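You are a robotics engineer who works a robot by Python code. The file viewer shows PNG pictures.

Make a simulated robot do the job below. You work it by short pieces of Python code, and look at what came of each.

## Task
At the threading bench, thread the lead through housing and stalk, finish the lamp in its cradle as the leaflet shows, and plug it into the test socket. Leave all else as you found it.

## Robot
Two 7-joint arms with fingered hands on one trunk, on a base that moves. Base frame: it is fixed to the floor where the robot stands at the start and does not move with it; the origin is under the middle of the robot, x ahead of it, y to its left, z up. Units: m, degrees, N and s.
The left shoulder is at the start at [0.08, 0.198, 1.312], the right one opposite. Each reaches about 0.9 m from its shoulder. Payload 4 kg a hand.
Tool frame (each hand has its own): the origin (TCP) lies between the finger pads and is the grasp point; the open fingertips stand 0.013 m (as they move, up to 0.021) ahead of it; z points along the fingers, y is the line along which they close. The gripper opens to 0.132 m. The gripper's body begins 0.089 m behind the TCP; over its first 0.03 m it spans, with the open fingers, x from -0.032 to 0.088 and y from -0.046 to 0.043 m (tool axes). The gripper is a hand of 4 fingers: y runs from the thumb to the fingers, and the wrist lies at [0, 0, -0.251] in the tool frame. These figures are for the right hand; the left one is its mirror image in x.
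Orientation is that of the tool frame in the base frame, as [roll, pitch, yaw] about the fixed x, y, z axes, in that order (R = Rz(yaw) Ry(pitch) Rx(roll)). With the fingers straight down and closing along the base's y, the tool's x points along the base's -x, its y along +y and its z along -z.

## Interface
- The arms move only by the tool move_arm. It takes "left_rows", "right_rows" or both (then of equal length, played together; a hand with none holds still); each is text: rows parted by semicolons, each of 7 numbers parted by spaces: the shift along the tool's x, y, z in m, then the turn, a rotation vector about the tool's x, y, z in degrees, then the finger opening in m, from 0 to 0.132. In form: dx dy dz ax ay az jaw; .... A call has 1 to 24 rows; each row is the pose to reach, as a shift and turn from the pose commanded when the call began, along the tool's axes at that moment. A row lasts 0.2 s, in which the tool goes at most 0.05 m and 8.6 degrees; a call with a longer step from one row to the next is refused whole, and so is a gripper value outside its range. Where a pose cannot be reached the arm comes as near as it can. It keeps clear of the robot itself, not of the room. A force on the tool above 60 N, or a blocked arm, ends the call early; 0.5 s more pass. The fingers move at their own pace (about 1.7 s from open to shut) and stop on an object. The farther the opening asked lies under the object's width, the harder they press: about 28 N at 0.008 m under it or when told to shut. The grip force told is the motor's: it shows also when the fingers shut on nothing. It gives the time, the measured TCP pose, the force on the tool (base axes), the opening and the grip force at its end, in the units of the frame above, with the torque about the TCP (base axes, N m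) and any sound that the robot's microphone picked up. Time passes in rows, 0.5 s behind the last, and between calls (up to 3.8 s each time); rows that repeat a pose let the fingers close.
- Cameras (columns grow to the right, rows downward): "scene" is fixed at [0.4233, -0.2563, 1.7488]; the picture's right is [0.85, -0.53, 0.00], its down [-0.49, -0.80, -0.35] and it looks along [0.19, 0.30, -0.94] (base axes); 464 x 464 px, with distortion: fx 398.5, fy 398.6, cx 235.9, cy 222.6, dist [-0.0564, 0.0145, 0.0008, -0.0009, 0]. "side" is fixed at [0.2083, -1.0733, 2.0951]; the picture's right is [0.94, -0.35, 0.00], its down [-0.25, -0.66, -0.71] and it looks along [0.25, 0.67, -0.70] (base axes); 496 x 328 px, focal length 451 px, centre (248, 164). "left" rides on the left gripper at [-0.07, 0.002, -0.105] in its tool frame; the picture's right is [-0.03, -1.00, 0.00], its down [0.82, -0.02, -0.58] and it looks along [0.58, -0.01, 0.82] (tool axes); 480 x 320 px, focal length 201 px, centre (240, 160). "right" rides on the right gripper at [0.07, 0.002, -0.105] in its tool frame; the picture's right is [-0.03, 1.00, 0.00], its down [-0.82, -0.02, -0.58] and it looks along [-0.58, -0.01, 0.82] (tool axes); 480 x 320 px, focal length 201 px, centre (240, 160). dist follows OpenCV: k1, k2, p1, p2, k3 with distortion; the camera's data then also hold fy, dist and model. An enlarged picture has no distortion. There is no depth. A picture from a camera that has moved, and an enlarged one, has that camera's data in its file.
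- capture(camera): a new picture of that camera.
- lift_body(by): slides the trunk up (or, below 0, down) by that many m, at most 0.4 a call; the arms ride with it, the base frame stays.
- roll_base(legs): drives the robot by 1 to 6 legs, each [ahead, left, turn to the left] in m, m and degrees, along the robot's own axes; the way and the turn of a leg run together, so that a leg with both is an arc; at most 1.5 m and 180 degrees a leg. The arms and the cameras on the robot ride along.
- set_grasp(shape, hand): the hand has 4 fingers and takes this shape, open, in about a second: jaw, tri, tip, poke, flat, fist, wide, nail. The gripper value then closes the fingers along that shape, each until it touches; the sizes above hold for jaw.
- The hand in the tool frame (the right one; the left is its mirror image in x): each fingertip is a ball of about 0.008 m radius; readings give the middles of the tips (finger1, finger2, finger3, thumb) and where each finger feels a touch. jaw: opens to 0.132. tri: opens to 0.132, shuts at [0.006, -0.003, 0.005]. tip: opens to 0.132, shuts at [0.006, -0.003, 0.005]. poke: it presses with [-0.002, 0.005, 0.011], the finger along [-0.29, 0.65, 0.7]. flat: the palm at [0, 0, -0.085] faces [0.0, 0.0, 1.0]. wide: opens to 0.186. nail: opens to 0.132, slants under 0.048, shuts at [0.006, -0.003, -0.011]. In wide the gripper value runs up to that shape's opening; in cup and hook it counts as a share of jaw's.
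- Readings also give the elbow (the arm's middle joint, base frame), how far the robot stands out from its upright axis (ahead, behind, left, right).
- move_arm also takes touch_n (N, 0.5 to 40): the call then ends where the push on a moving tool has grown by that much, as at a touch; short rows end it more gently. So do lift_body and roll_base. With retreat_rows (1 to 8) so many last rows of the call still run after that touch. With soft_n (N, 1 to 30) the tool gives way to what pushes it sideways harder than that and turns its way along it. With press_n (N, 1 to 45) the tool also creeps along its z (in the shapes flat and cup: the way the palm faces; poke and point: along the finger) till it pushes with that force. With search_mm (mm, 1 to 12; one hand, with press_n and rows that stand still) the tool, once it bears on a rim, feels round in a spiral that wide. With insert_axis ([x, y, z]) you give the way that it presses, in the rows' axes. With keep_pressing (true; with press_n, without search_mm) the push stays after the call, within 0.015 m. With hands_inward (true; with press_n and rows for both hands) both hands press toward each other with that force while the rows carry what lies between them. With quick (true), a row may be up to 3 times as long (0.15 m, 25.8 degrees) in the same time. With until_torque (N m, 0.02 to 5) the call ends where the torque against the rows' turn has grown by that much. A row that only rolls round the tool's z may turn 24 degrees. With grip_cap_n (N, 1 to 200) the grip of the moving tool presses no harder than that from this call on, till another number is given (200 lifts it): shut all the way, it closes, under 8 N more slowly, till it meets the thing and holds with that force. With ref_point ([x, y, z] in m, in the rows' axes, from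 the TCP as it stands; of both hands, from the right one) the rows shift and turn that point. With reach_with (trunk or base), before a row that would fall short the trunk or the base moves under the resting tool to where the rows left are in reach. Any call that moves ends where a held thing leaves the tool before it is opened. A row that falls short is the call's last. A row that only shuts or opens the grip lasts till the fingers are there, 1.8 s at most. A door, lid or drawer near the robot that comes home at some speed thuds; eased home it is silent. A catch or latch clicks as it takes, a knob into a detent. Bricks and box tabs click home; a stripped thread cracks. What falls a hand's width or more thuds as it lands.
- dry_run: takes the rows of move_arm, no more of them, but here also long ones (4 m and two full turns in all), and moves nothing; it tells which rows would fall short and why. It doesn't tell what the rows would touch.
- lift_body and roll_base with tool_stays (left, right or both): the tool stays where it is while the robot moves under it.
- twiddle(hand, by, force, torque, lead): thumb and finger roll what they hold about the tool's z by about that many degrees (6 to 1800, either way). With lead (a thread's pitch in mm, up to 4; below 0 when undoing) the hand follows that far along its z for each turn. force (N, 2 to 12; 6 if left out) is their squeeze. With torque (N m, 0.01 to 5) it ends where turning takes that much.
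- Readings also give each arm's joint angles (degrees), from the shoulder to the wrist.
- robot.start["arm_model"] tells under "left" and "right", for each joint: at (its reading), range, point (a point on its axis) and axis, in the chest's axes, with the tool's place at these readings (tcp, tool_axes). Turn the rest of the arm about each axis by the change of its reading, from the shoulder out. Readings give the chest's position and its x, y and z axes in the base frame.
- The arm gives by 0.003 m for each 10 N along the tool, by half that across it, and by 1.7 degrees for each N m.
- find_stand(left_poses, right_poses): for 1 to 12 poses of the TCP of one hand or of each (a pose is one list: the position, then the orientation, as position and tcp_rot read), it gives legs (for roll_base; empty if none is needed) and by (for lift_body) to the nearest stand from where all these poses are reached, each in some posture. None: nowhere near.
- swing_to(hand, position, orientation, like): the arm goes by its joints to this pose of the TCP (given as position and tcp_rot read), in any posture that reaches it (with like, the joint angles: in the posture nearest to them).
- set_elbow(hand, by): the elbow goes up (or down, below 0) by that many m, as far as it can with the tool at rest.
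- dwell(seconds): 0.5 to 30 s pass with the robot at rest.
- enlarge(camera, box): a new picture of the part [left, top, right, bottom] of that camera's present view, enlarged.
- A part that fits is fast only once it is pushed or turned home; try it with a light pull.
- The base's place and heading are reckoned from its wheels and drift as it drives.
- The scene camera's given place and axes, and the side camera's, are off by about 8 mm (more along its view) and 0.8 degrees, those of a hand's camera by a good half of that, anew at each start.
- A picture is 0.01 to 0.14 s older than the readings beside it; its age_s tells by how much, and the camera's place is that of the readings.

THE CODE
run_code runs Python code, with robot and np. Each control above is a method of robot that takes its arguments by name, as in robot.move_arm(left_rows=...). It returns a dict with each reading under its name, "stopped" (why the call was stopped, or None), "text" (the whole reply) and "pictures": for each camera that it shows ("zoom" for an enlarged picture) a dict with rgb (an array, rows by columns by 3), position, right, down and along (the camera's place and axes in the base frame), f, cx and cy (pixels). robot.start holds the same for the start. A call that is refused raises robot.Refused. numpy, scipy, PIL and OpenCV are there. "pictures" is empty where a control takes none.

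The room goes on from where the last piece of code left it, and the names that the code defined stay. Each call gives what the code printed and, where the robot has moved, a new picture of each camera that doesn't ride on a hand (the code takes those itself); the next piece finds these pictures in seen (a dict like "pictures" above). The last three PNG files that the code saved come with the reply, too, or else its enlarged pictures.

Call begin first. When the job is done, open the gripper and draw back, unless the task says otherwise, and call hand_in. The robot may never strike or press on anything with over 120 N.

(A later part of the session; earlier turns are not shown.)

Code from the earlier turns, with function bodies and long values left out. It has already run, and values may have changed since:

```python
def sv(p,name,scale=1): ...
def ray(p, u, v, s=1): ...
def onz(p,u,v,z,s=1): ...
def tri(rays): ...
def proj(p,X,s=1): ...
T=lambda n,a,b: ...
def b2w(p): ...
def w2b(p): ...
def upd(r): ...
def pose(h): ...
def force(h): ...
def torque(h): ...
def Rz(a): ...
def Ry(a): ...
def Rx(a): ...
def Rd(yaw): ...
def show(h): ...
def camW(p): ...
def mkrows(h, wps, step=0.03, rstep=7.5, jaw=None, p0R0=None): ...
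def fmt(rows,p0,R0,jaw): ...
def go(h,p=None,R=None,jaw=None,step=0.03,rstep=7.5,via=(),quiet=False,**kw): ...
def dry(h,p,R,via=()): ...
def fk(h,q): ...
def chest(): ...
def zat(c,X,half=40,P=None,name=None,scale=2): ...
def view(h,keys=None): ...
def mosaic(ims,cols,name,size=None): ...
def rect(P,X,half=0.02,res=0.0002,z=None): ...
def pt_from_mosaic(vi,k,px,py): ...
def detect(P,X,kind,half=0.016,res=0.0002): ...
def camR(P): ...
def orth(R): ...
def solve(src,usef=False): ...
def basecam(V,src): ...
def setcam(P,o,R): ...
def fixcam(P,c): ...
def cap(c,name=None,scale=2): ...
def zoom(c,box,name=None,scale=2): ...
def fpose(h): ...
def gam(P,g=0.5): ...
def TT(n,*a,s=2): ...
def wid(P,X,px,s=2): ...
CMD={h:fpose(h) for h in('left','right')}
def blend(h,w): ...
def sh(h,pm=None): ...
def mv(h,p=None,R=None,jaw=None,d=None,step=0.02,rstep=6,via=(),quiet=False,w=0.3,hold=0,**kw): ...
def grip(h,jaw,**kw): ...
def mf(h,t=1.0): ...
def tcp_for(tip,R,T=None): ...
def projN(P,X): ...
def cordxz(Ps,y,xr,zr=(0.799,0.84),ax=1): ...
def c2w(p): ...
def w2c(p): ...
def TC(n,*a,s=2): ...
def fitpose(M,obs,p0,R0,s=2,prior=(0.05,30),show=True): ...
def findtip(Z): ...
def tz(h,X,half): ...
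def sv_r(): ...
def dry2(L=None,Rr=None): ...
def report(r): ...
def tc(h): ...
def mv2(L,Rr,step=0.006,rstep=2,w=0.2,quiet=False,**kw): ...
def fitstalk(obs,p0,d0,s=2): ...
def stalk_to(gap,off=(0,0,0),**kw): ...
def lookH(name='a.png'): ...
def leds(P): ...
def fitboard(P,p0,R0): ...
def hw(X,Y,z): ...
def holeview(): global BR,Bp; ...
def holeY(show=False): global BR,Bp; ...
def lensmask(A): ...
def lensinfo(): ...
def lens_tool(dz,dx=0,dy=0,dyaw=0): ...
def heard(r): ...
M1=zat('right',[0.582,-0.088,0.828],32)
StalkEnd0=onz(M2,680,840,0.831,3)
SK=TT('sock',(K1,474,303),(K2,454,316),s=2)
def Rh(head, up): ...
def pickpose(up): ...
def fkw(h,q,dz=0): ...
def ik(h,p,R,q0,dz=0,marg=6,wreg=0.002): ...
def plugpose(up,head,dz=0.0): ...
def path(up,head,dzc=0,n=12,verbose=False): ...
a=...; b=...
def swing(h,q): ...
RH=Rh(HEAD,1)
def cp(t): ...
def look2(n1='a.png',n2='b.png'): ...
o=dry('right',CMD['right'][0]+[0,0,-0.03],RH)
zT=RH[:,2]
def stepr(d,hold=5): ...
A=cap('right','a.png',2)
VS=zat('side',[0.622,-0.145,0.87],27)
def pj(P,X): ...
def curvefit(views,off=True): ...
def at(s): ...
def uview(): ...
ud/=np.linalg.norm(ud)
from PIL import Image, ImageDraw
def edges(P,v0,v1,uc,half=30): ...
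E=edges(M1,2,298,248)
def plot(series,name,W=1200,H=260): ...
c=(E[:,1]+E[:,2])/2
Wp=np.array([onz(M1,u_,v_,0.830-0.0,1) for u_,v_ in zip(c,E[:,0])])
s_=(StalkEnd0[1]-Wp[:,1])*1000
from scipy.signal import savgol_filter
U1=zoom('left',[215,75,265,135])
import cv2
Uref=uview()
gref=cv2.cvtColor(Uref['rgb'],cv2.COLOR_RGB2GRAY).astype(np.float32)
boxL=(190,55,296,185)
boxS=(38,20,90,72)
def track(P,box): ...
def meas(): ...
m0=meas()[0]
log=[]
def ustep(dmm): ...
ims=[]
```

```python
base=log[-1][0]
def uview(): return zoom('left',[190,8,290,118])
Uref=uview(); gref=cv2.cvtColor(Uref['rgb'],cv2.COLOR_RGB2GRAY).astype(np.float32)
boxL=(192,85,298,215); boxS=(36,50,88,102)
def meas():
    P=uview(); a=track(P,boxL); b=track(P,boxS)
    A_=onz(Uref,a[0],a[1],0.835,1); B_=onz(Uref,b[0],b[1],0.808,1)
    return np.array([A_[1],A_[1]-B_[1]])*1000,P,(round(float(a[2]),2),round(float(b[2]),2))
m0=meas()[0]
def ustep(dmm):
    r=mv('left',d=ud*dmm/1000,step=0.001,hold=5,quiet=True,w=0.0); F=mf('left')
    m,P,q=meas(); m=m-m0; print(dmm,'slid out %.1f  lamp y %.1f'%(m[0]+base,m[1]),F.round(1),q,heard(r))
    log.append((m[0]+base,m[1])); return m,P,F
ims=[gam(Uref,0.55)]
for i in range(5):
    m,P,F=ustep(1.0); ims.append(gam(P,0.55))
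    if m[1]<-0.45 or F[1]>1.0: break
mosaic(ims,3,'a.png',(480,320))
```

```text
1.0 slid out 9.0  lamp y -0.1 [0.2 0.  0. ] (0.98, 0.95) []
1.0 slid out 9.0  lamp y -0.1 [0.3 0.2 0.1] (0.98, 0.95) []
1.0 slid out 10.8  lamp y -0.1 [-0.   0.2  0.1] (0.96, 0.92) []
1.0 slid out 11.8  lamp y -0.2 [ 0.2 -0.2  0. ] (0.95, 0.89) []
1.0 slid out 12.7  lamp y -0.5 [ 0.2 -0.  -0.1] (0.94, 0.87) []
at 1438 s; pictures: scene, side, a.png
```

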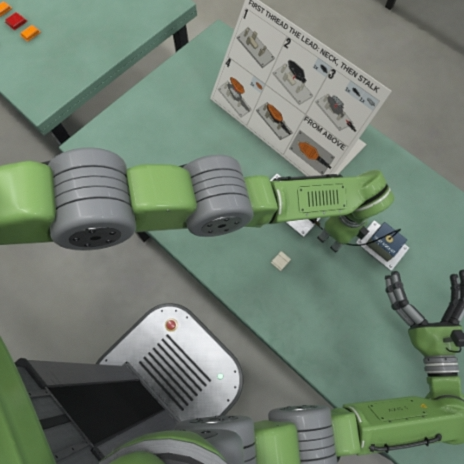

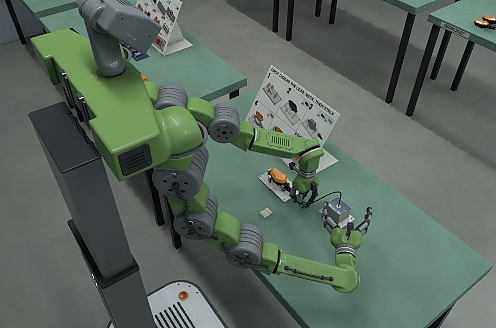

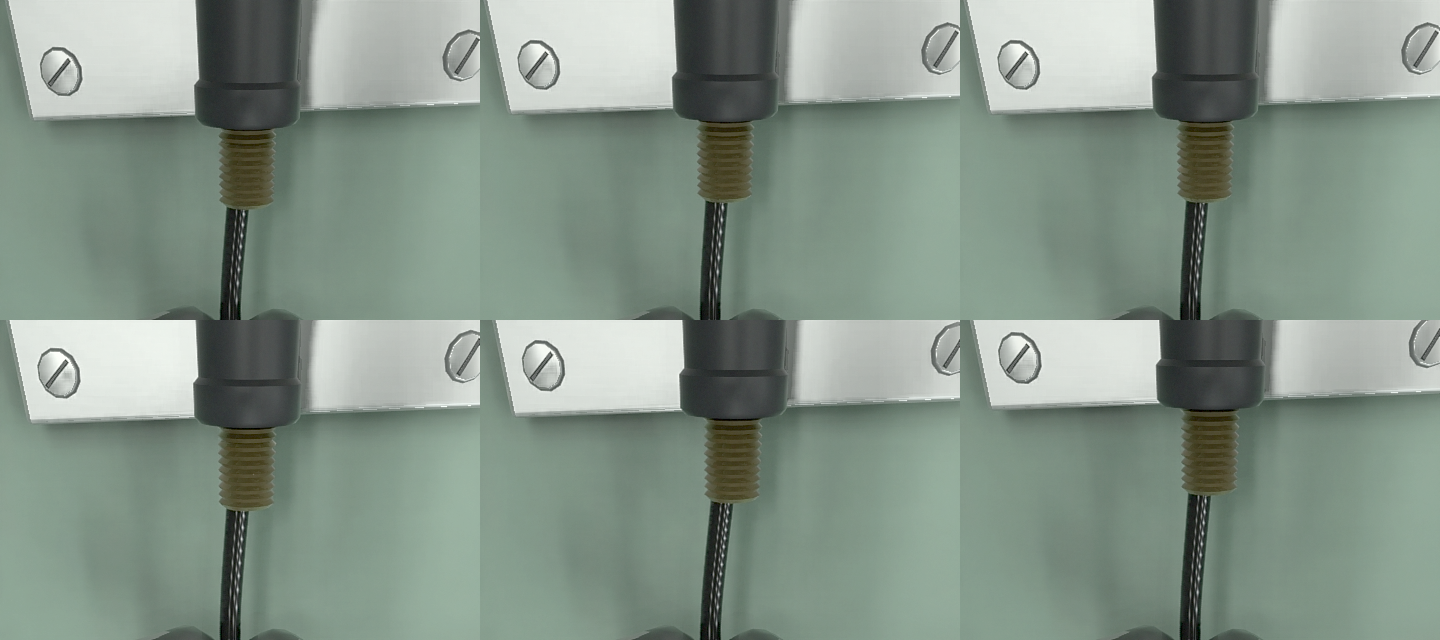

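```python
ud=np.array([-0.06,-1,0.0]); ud/=np.linalg.norm(ud)
ims=[]
for i in range(2):
    m,P,F=ustep(0.9); ims.append(gam(P,0.55))
    if m[1]<-0.9 or F[1]>1.0: break
mosaic(ims,2,'a.png',(480,320))
tc('left')
```

```text
0.9 slid out 13.2  lamp y -0.5 [0.  0.2 0. ] (0.94, 0.86) []
0.9 slid out 13.9  lamp y -1.1 [0.1 0.4 0.2] (0.92, 0.79) []
left touch None 
   tips [[-0.0178, 0.0096, 0.0057], [0.0184, 0.0034, 0.0068], [0.0184, -0.0062, 0.0062], [-0.0186, -0.0071, 0.0064]] gf 12.8
at 1443 s; pictures: scene, side, a.png
```

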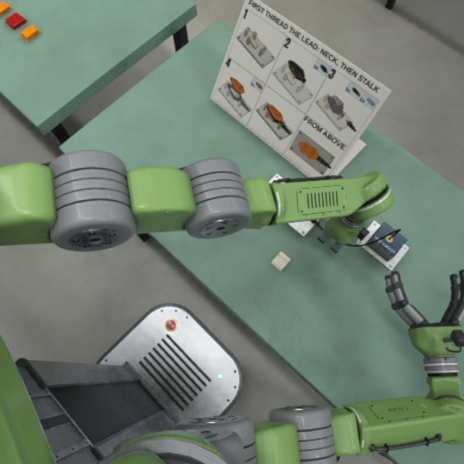

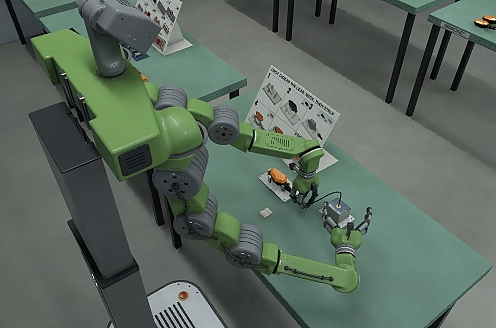

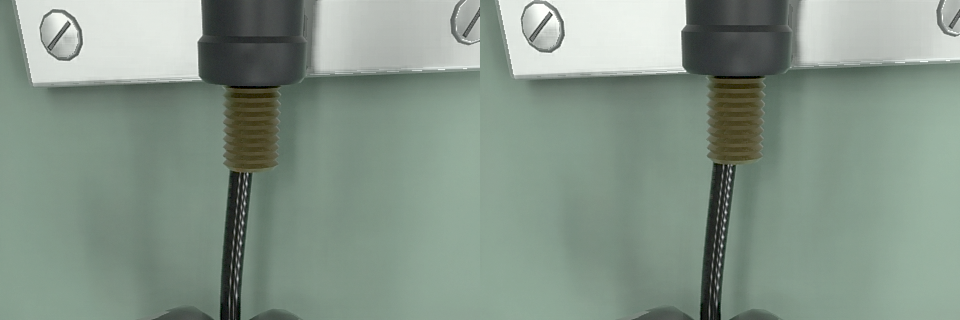

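```python
VS2=zat('side',[0.622,-0.145,0.87],27)
a=gam(VS,0.7)['rgb'].astype(float); b=gam(VS2,0.7)['rgb'].astype(float)
o=np.stack([a[...,1],b[...,1],b[...,1]],-1).astype(np.uint8)
Image.fromarray(o).resize((o.shape[1]*3,o.shape[0]*3),Image.BICUBIC).save('a.png')
print(fpose('left')[0], CMD['left'][0])
A=zoom('left',[180,0,300,130]); sv(gam(A,0.55),'b.png',2)
```

```text
Traceback (most recent call last):
  File "code205", line 2, in <module>
    a=gam(VS,0.7)['rgb'].astype(float); b=gam(VS2,0.7)['rgb'].astype(float)
      ~~~~~~~~~~~^^^^^^^
IndexError: only integers, slices (`:`), ellipsis (`...`), numpy.newaxis (`None`) and integer or boolean arrays are valid indices
at 1443 s; pictures: 2727_zoom.png
```

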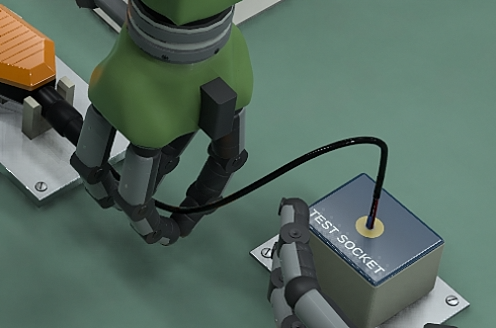

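```python
a=np.array(gam(VS,0.7)).astype(float); b=np.array(gam(VS2,0.7)).astype(float)
o=np.stack([a[...,1],b[...,1],b[...,1]],-1).astype(np.uint8)
Image.fromarray(o).resize((o.shape[1]*3,o.shape[0]*3),Image.BICUBIC).save('a.png')
print(fpose('left')[0], CMD['left'][0])
A=zoom('left',[180,0,300,130]); sv(gam(A,0.55),'b.png',2)
```

```text
[ 0.5758 -0.1175  0.8407] [ 0.5759 -0.117   0.8397]
at 1443 s; pictures: a.png, b.png
```

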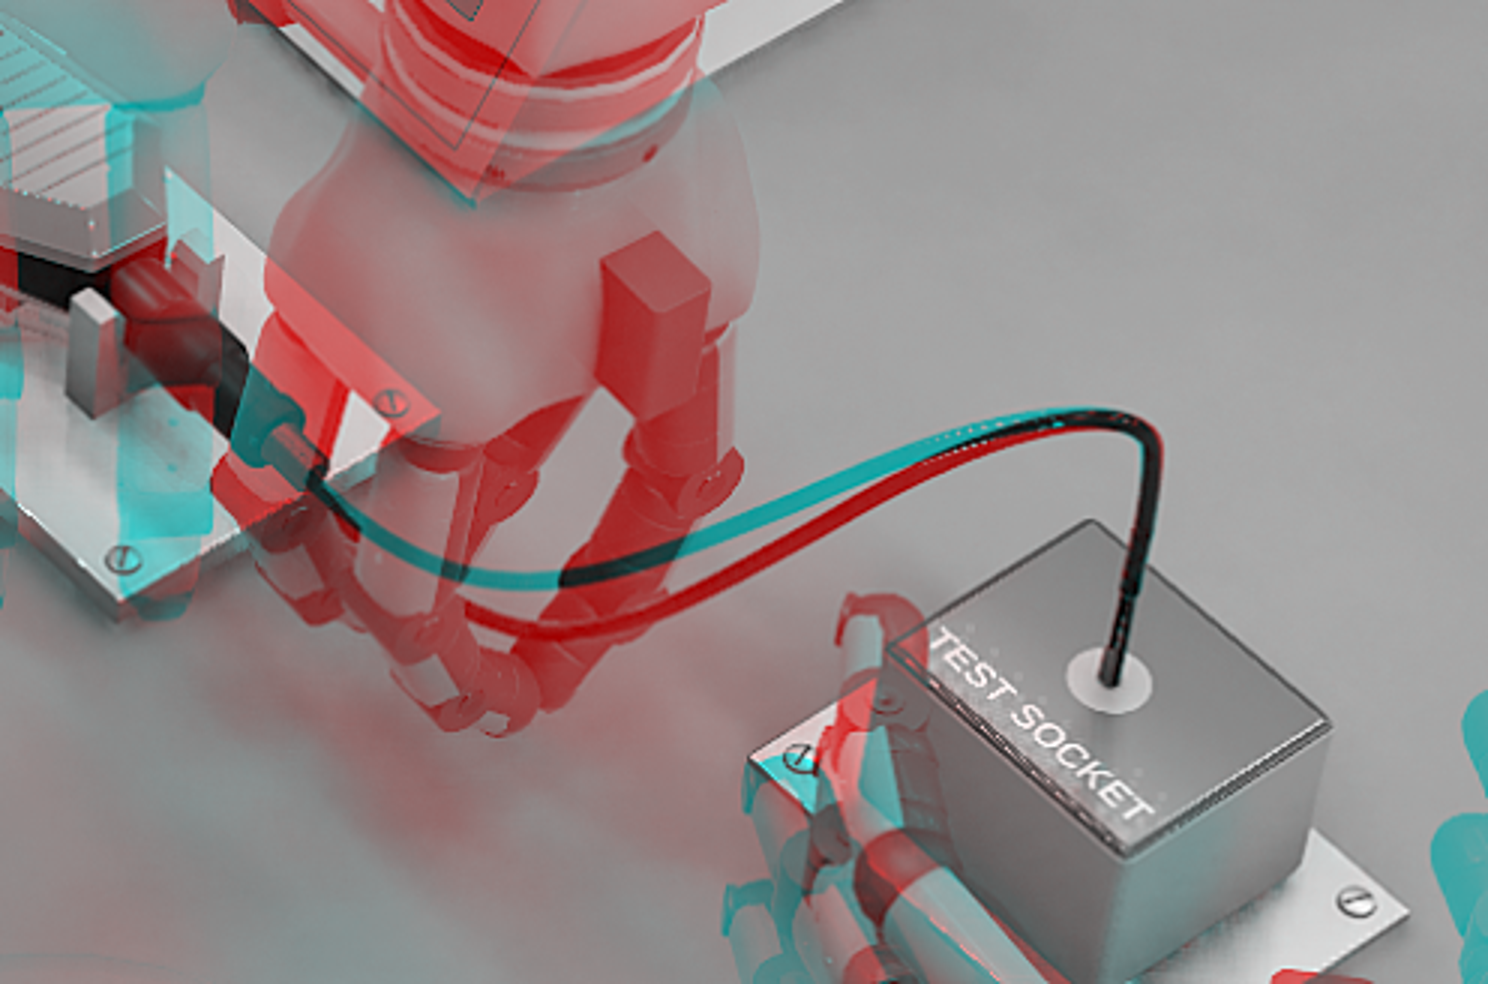

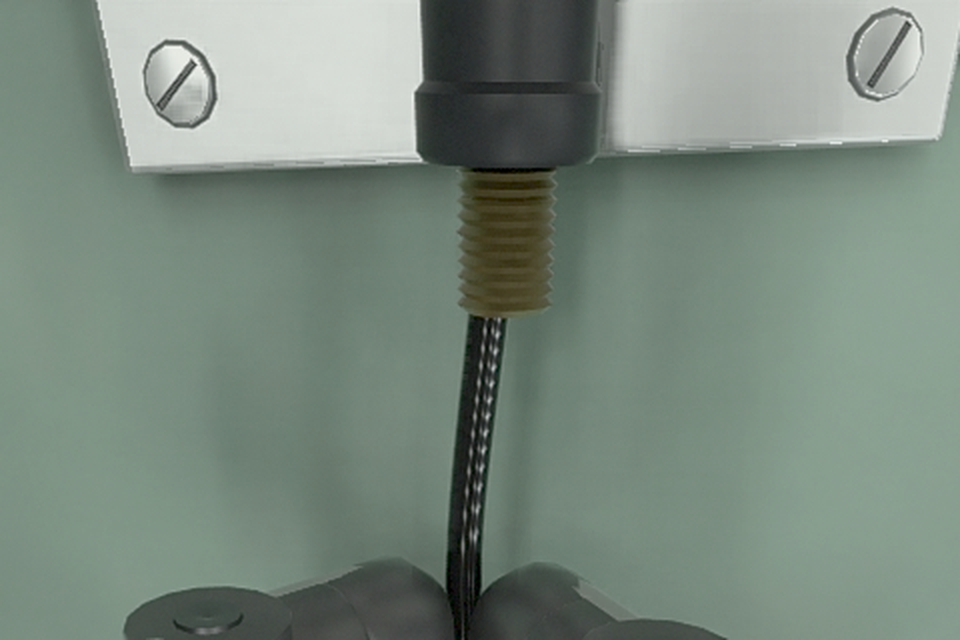

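```python
def uview(): return zoom('left',[190,30,290,140])
def brass_end(P):
    im=cv2.GaussianBlur(P['rgb'].astype(np.float32),(0,0),0.8)
    m=(im[...,0]>im[...,1]*0.98)&(im[...,0]>im[...,2]*1.35)&(im[...,0]>25)
    n_,lab,st,cen=cv2.connectedComponentsWithStats(m.astype(np.uint8)); k=1+np.argmax(st[1:,4])
    u0=int(cen[k][0]); rows=np.nonzero((lab[:,u0+2:u0+10]==k).mean(1)>0.5)[0]
    return cen[k][0],rows.max()+0.5
def gap():
    P=uview(); u_,v_=brass_end(P); p,R=P['tool']
    X_=onz(P,u_,v_,0.834,1); return (R.T@(p-X_))[0]*1000-18,P,v_
def lampside():
    return cv2.cvtColor(zat('side',hw(0,0.02,0.85),14)['rgb'],cv2.COLOR_RGB2GRAY).astype(np.float32)
g_,P,v_=gap(); print(g_,v_)
p,R=P['tool']; g0=(R.T@(p-onz(P,247,193.3,0.834,1)))[0]*1000-18; print('g0',g0)
S0=zat('side',hw(0,0.02,0.85),14)
def lampshift():
    P=zat('side',hw(0,0.02,0.85),14)
    def om(P):
        im=P['rgb'].astype(float); m=(im[...,0]>im[...,1]*1.2)&(im[...,0]>im[...,2]*1.5); m[:,330:]=0; ys,xs=np.nonzero(m); return np.array([xs.mean(),ys.mean()])
    return (om(P)-om(S0)).round(1)
ims=[]
for i in range(5):
    r=mv('left',d=np.array([0.06,1,-0.06])*0.002,step=0.001,hold=4,quiet=True,w=0.0)
    g_,P,v_=gap(); print('gap %.1f slide %.1f'%(g_,g_-g0),mf('left').round(1),lampshift(),heard(r)); ims.append(gam(P,0.55))
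ims.append(gam(S0,0.8))
mosaic(ims,3,'a.png',(480,320))
```

```text
35.31522847939067 95.5
g0 19.565056350271384
gap 33.4 slide 13.8 [-0.3 -0.  -0.1] [0. 0.] []
gap 31.4 slide 11.8 [0.2 0.4 0.2] [-0.  0.] []
gap 29.3 slide 9.7 [ 0.2 -0.3  0.2] [-0.1 -0.1] []
gap 27.3 slide 7.7 [-0.1 -0.1 -0.2] [-0.  -0.1] []
gap 25.3 slide 5.7 [ 0.2 -0.   0. ] [-0.1 -0.2] []
at 1455 s; pictures: scene, side, a.png
```

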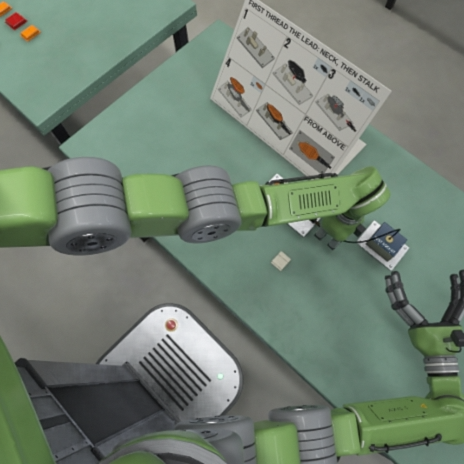

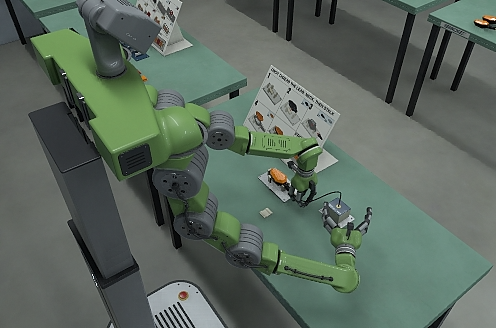

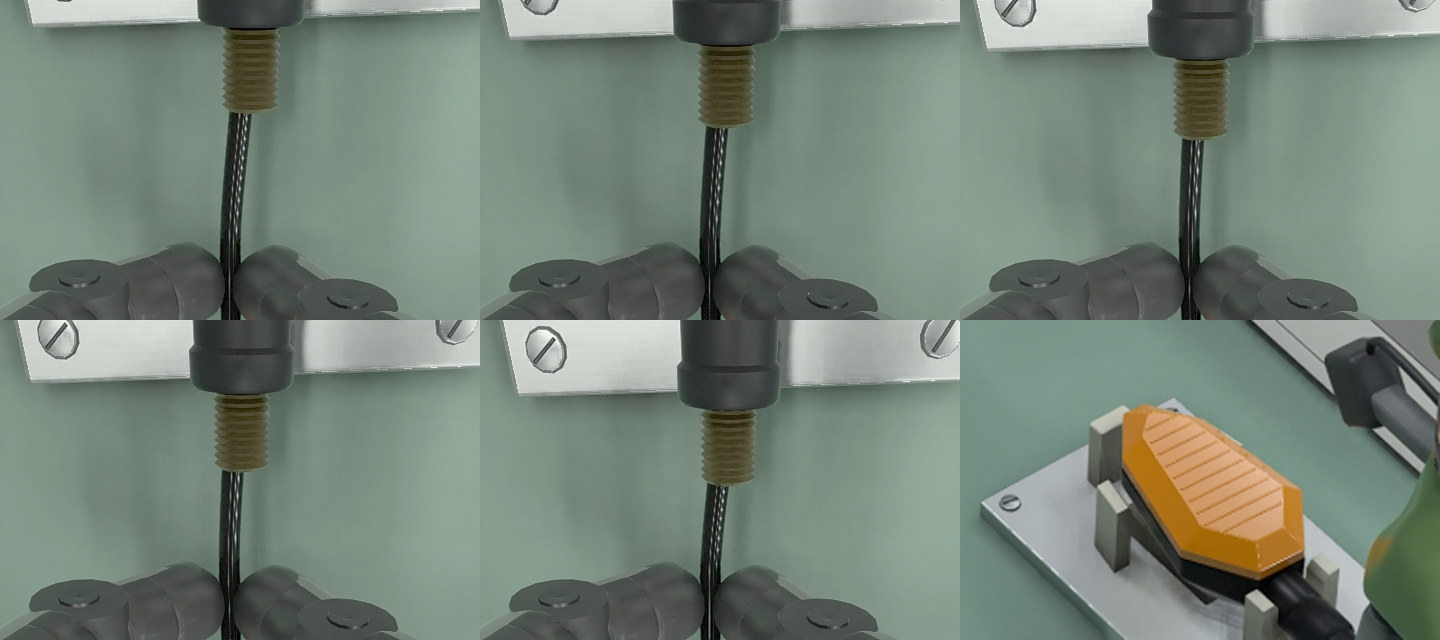

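```python
print('gap',gap()[0])
r=mv('right',[0.60,-0.285,0.99],RH,jaw=0.03,step=0.012,hold=4)
rr=robot.lift_body(by=-0.06,tool_stays='left'); upd(rr); print(rr['stopped'],heard(rr))
for h in ('left','right'): CMD[h]=fpose(h); sh(h)
print('gap',gap()[0],lampshift())
PG=np.array([0.6655,-0.2075,0.8835])
print(dry('right',PG,RH)['text'][:300])
r=mv('right',PG-0.05*zT+[0,0,0.008],RH,step=0.01,hold=2)
A=cap('right','a.png',2)
print('gap',gap()[0],lampshift())
```

```text
gap 25.26627650208963
right p [ 0.5986 -0.2857  0.9906] z [0.667 0.745 0.002] x [ 0.001 -0.004  1.   ] gap 0.0337 gf 0.6 F [ 0.1  0.1 -0.5] q [38, 8, 28, 42, 123, -104, 21]
None []
left p [ 0.5761 -0.1055  0.8408] z [-0.003  0.    -1.   ] x [-0.038 -0.999 -0.   ] gap 0.0 gf 11.8 F [-0.2  0.6  0. ] q [-31, 48, 0, 45, 142, 114, -8]
right p [ 0.5993 -0.2848  0.9301] z [0.668 0.744 0.003] x [ 0.    -0.004  1.   ] gap 0.029 gf 0.0 F [-0.4  0.7 -0.1] q [38, 9, 26, 43, 123, -104, 21]
gap 24.481469557050886 [  1.8 -12.1]
every row is in reach
right fingertips at the last pose, as now bent (base frame): [[0.903, -0.201, 0.903], [0.904, -0.202, 0.867], [0.864, -0.181, 0.866], [0.863, -0.18, 0.902]]
every row is in reach
right fingertips at the last pose, as now bent (base frame): [[0.903, -0.201, 0.903], [0.904, -0.202, 0.867], [0.864, -0.181, 0.866], [0.863, -0.18, 0.902]]
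right p [ 0.6322 -0.2453  0.8909] z [0.667 0.745 0.003] x [-0.    -0.004  1.   ] gap 0.029 gf 0.2 F [ 0.3 -0.2 -0.1] q [31, 17, 17, 35, 123, -96, 8]
gap 24.425250266940253 [  1.8 -11.4]
at 1461 s; pictures: scene, side, a.png
```

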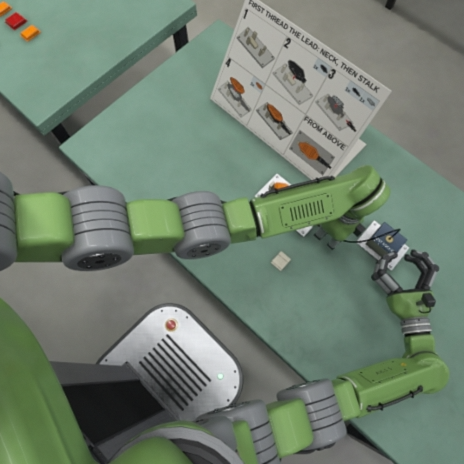

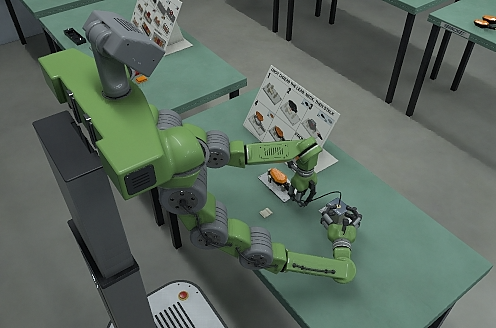

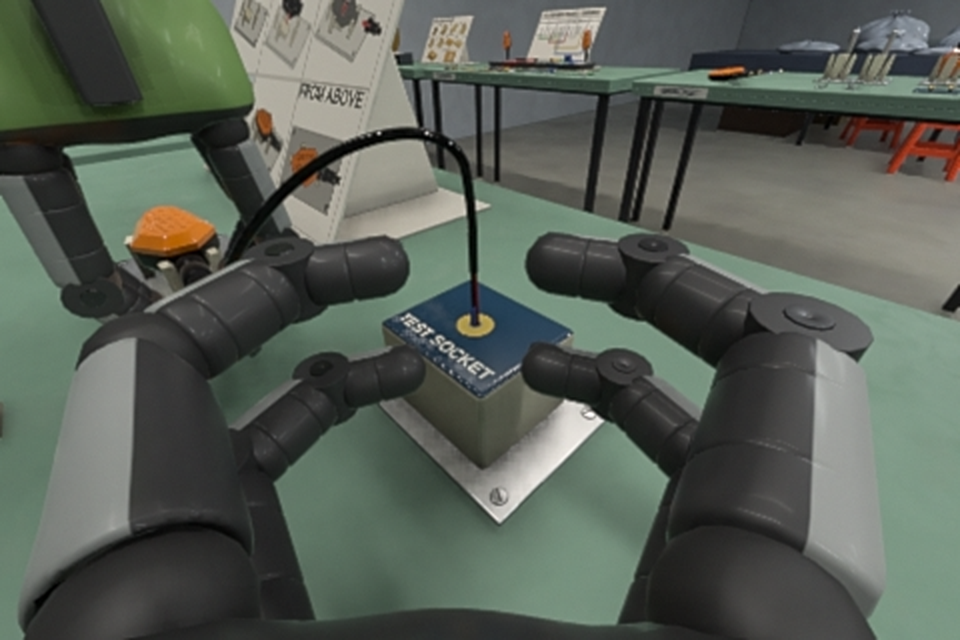

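```python
S1=zat('side',hw(0,0.02,0.85),14)
B=zat('right',hw(0,0.0,0.835),26)
mosaic([gam(S0,0.8),gam(S1,0.8),gam(B,0.6),gam(uview(),0.55)],2,'a.png',(720,480))
print(mf('left'))
```

```text
[ 0.1676 -0.1887 -0.11  ]
at 1462 s; pictures: scene, side, a.png
```

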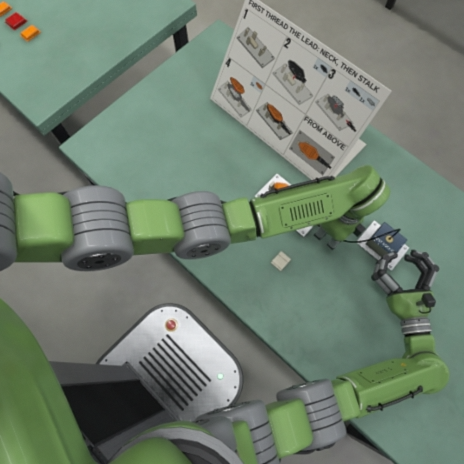

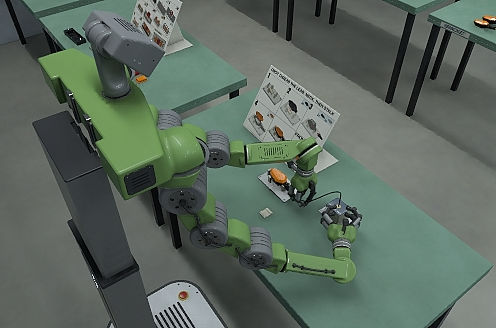

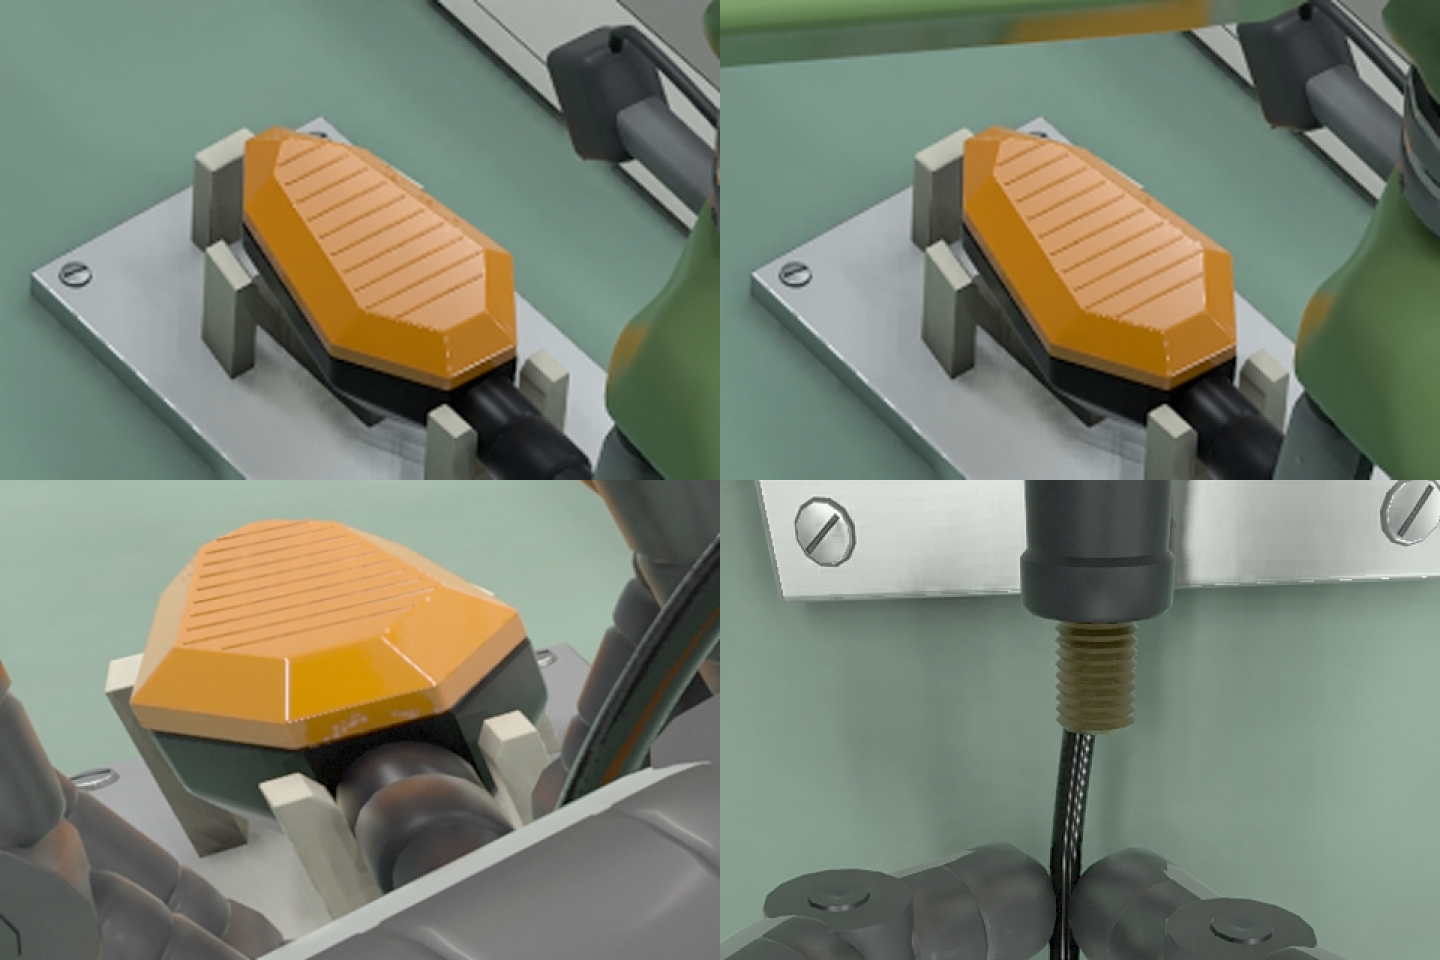

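```python
def lampshift():
    P=zat('side',hw(0,0.02,0.85),14)
    def om(P):
        im=P['rgb'].astype(float); m=(im[...,0]>im[...,1]*1.2)&(im[...,0]>im[...,2]*1.5); m[:,330:]=0; m[:70]=0; ys,xs=np.nonzero(m); return np.array([xs.mean(),ys.mean()])
    return (om(P)-om(S0)).round(1)
r=mv('right',PG-0.02*zT+[0,0,0.002],RH,jaw=0.016,step=0.008,hold=2)
r=mv('right',PG,RH,step=0.004,hold=3)
TR=zat('right',SK+[0,0,0.02],40); sv(gam(TR,0.7),'a.png',2)
r=grip('right',0.0,hold=10,grip_cap_n=14); F=mf('right'); print(RH.T@F); tc('right')
for i in range(6):
    lat=np.array([F[0],F[1],0])*0.00015
    r,F=stepr(lat+[0,0,0.0018],hold=3)
    if F[2]<-2.0 or heard(r): break
TR=zat('right',SK+[0,0,0.02],40); sv(gam(TR,0.7),'b.png',2)
print('gap',gap()[0],lampshift())
```

```text
right p [ 0.6528 -0.2235  0.8859] z [0.674 0.739 0.002] x [-0.004  0.001  1.   ] gap 0.015 gf 0.1 F [0.5 0.5 0. ] q [27, 20, 14, 32, 122, -91, 3]
right p [ 0.6663 -0.208   0.8829] z [ 0.668  0.744 -0.002] x [-0.     0.003  1.   ] gap 0.0153 gf 0.2 F [ 0.4 -1.   0. ] q [25, 24, 12, 30, 123, -89, 1]
right p [ 0.6662 -0.2088  0.8832] z [ 0.669  0.743 -0.003] x [0.001 0.003 1.   ] gap 0.0003 gf 13.8 F [-1.6 -0.4  0.7] q [25, 24, 12, 30, 122, -89, 1]
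[-0.08   -0.5226 -1.4513]
right touch [None, [-0.0177, 0.0011, -0.0049], [-0.0179, -0.0028, -0.0042], None] 
   tips [[0.0179, 0.006, -0.0094], [-0.0177, 0.0061, -0.0096], [-0.0187, -0.0089, -0.0109], [0.0177, -0.0081, -0.0099]] gf 13.8
[-0.0002 -0.0001  0.0018] z 0.8841 toolF [-5.   0.1 -1.5] T [ 0.    -0.018 -0.009] [] None
gap 24.461866007102543 [-0.2 -0.2]
at 1471 s; pictures: scene, side, a.png, b.png
```

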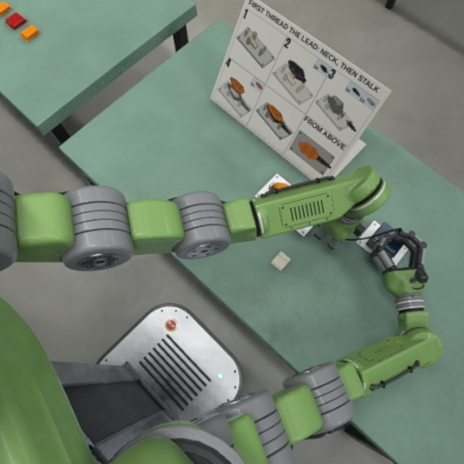

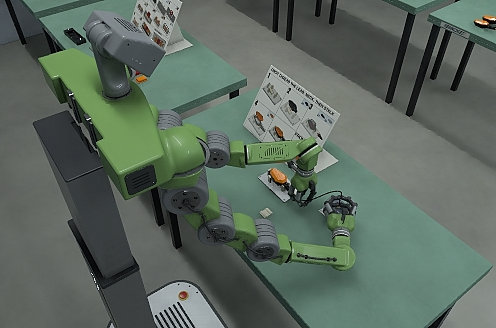

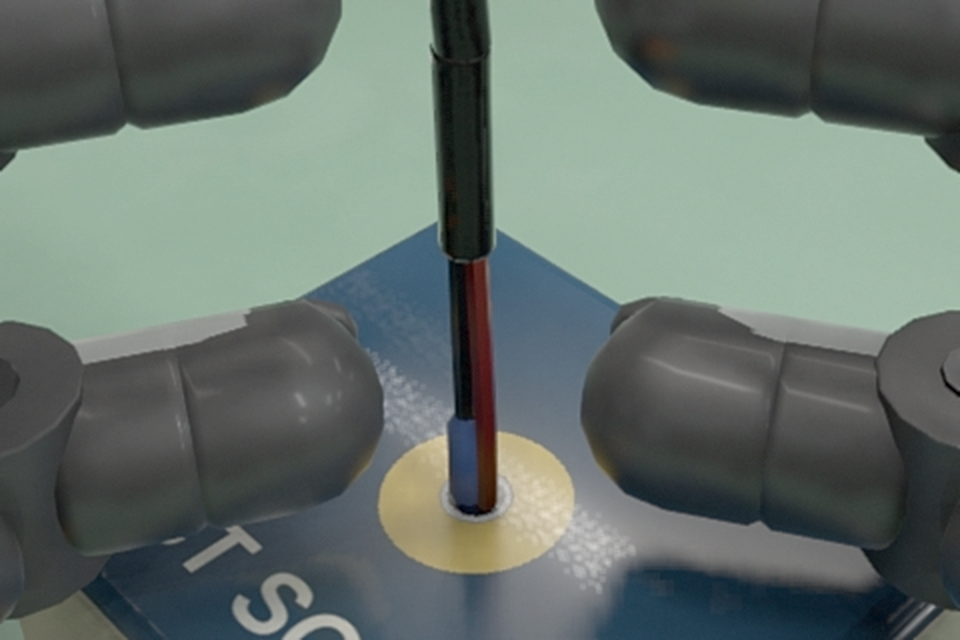

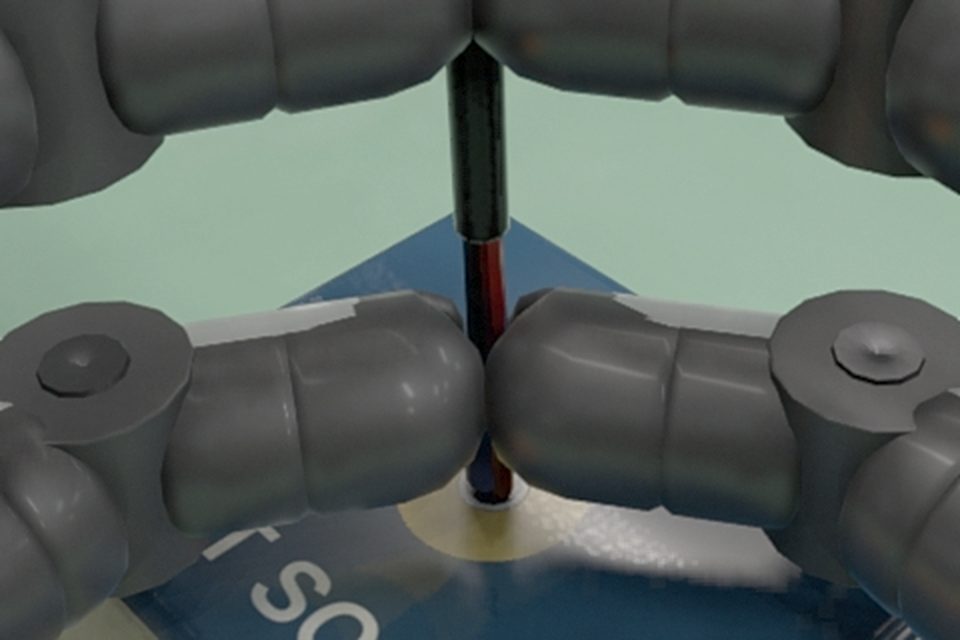

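```python
for i in range(8):
    lat=np.array([F[0],F[1],0])*0.00015
    r,F=stepr(lat+[0,0,0.0018],hold=3)
    if F[2]<-9.0 or fpose('right')[0][2]>0.8935: break
if F[2]<-2: r,F=stepr([0,0,-0.001],hold=3)
r=grip('right',0.014,hold=5); CMD['right']=(fpose('right')[0],CMD['right'][1])
r=mv('right',[0.6655,-0.208,0.8825],RH,step=0.003,hold=3)
TR=zat('right',SK+[0,0,0.025],48); sv(gam(TR,0.7),'a.png',2)
r=grip('right',0.0,hold=10,grip_cap_n=15); F=mf('right'); print(RH.T@F); tc('right')
TR=zat('right',SK+[0,0,0.025],48); sv(gam(TR,0.7),'b.png',2)
print('gap',gap()[0],lampshift())
```

```text
[-0.0001 -0.0002  0.0018] z 0.8854 toolF [-4.9  0.  -1. ] T [-0.02  -0.058 -0.019] [] None
[-0.0001 -0.0001  0.0018] z 0.8879 toolF [-4.3  0.8 -0.9] T [ 0.    -0.045 -0.001] [] None
[ 0.     -0.0002  0.0018] z 0.8895 toolF [-5.1  2.1 -1.1] T [ 0.    -0.039 -0.099] [] None
[ 0.0001 -0.0003  0.0018] z 0.891 toolF [-4.9  0.7 -0.7] T [-0.01  -0.005  0.031] [] None
[ 0.     -0.0001  0.0018] z 0.8927 toolF [-4.9  0.5 -1. ] T [ 0.01  -0.054 -0.005] [] None
[-0.     -0.0002  0.0018] z 0.8953 toolF [-4.1  0.9  0.4] T [ 0.01   0.045 -0.022] [] None
[ 0.     0.    -0.001] z 0.8953 toolF [-4.   0.5  0.6] T [-0.01   0.072 -0.053] [] None
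right p [ 0.664  -0.2085  0.8957] z [ 0.67   0.742 -0.002] x [-0.001  0.003  1.   ] gap 0.0143 gf 0.1 F [ 0.2  0.  -0.3] q [25, 20, 15, 33, 121, -88, 4]
right p [ 0.6657 -0.2079  0.8817] z [ 0.669  0.743 -0.002] x [-0.     0.003  1.   ] gap 0.0143 gf 0.1 F [-0.7  0.3 -0.6] q [25, 24, 11, 29, 123, -89, 0]
right p [ 0.6654 -0.208   0.8813] z [ 0.67   0.742 -0.003] x [0.002 0.002 1.   ] gap 0.0003 gf 15.3 F [-1.7 -0.3 -0.7] q [25, 24, 11, 29, 123, -89, 0]
[-0.04   -0.6063 -0.8531]
right touch [[0.0206, 0.0011, -0.004], [-0.0164, 0.0014, -0.0051], [-0.0156, -0.0028, -0.0055], [0.0191, -0.002, -0.0047]] 
   tips [[0.0179, 0.0074, -0.0103], [-0.0175, 0.007, -0.0117], [-0.0178, -0.0083, -0.0106], [0.0178, -0.008, -0.0112]] gf 14.9
gap 24.97133183729813 [-0.1 -0.1]
at 1494 s; pictures: scene, side, a.png, b.png
```

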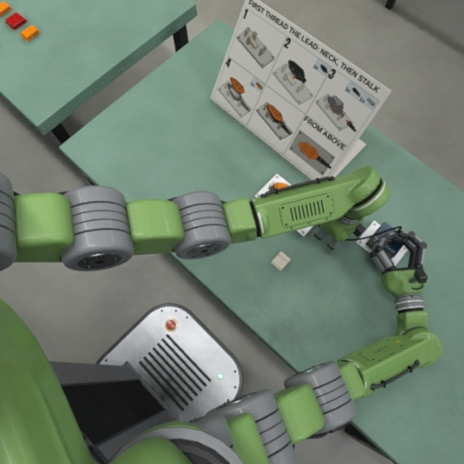

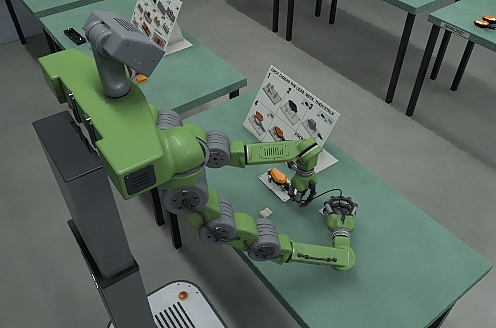

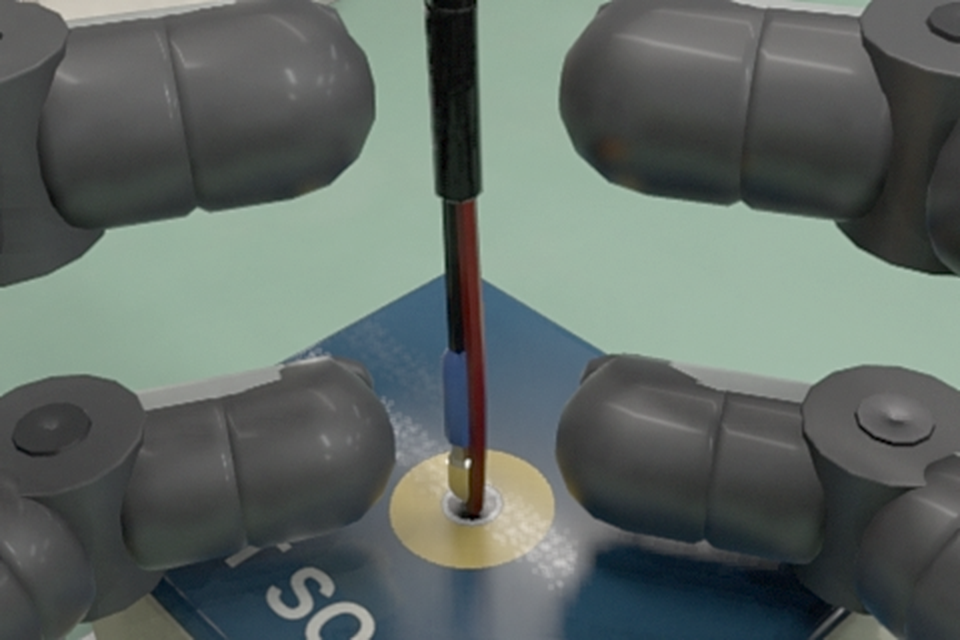

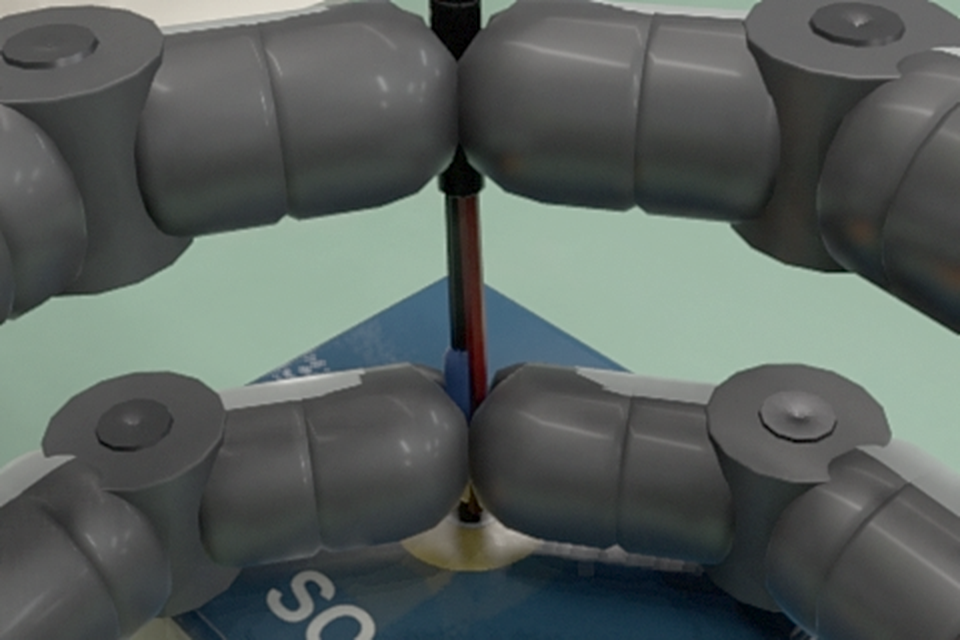

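```python
for i in range(12):
    lat=np.array([F[0],F[1],0])*0.00012
    r,F=stepr(lat+[0,0,0.003],hold=3)
    if F[2]<-10.0 or fpose('right')[0][2]>0.9075: break
tc('right')
Pout=CMD['right'][0].copy(); print(Pout,fpose('right')[0])
TRout=zat('right',SK+[0,0,0.004],18); sv(gam(TRout,0.7),'a.png',2)
A=cap('right','b.png',2)
print('gap',gap()[0],lampshift())
```

```text
[-0.0001 -0.      0.003 ] z 0.8828 toolF [-3.6 -0.7 -1.1] T [-0.01  -0.04   0.013] [] None
[-0.0002 -0.      0.003 ] z 0.8869 toolF [-1.5 -0.2 -1.4] T [ 0.01  -0.086  0.057] [] None
[-0.0001 -0.0001  0.003 ] z 0.8906 toolF [-0.7 -0.5 -0.7] T [ 0.    -0.045  0.022] [] None
  > heard: pop
[-0.0001 -0.      0.003 ] z 0.8932 toolF [-0.  -0.4 -0.7] T [ 0.    -0.045  0.022] ['heard: pop'] None
[-0.0001 -0.      0.003 ] z 0.8969 toolF [-0.5 -1.4 -0.7] T [-0.02  -0.046  0.067] [] None
[-0.0002  0.      0.003 ] z 0.8991 toolF [-0.2  0.5 -0.6] T [ 0.    -0.022 -0.045] [] None
[-0.     -0.0001  0.003 ] z 0.9019 toolF [-0.5  0.6 -0.6] T [ 0.02  -0.022 -0.023] [] None
[ 0.     -0.0001  0.003 ] z 0.9061 toolF [-0.3  0.1  0.1] T [-0.02   0.018 -0.013] [] None
[ 0.    -0.     0.003] z 0.9077 toolF [-0.2 -0.1  0. ] T [ 0.    -0.026 -0.036] [] None
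right touch [[0.0177, 0.0002, -0.0035], [-0.016, 0.001, -0.0038], [-0.0172, -0.0031, -0.0052], [0.0192, -0.0036, -0.005]] 
   tips [[0.0179, 0.0074, -0.0103], [-0.0175, 0.007, -0.0117], [-0.0184, -0.0084, -0.0096], [0.0178, -0.008, -0.0112]] gf 14.8
[ 0.6648 -0.2083  0.9093] [ 0.6657 -0.2069  0.9077]
gap 25.135688833414548 [-0.1 -0.2]
at 1517 s; pictures: scene, side, a.png, b.png
```

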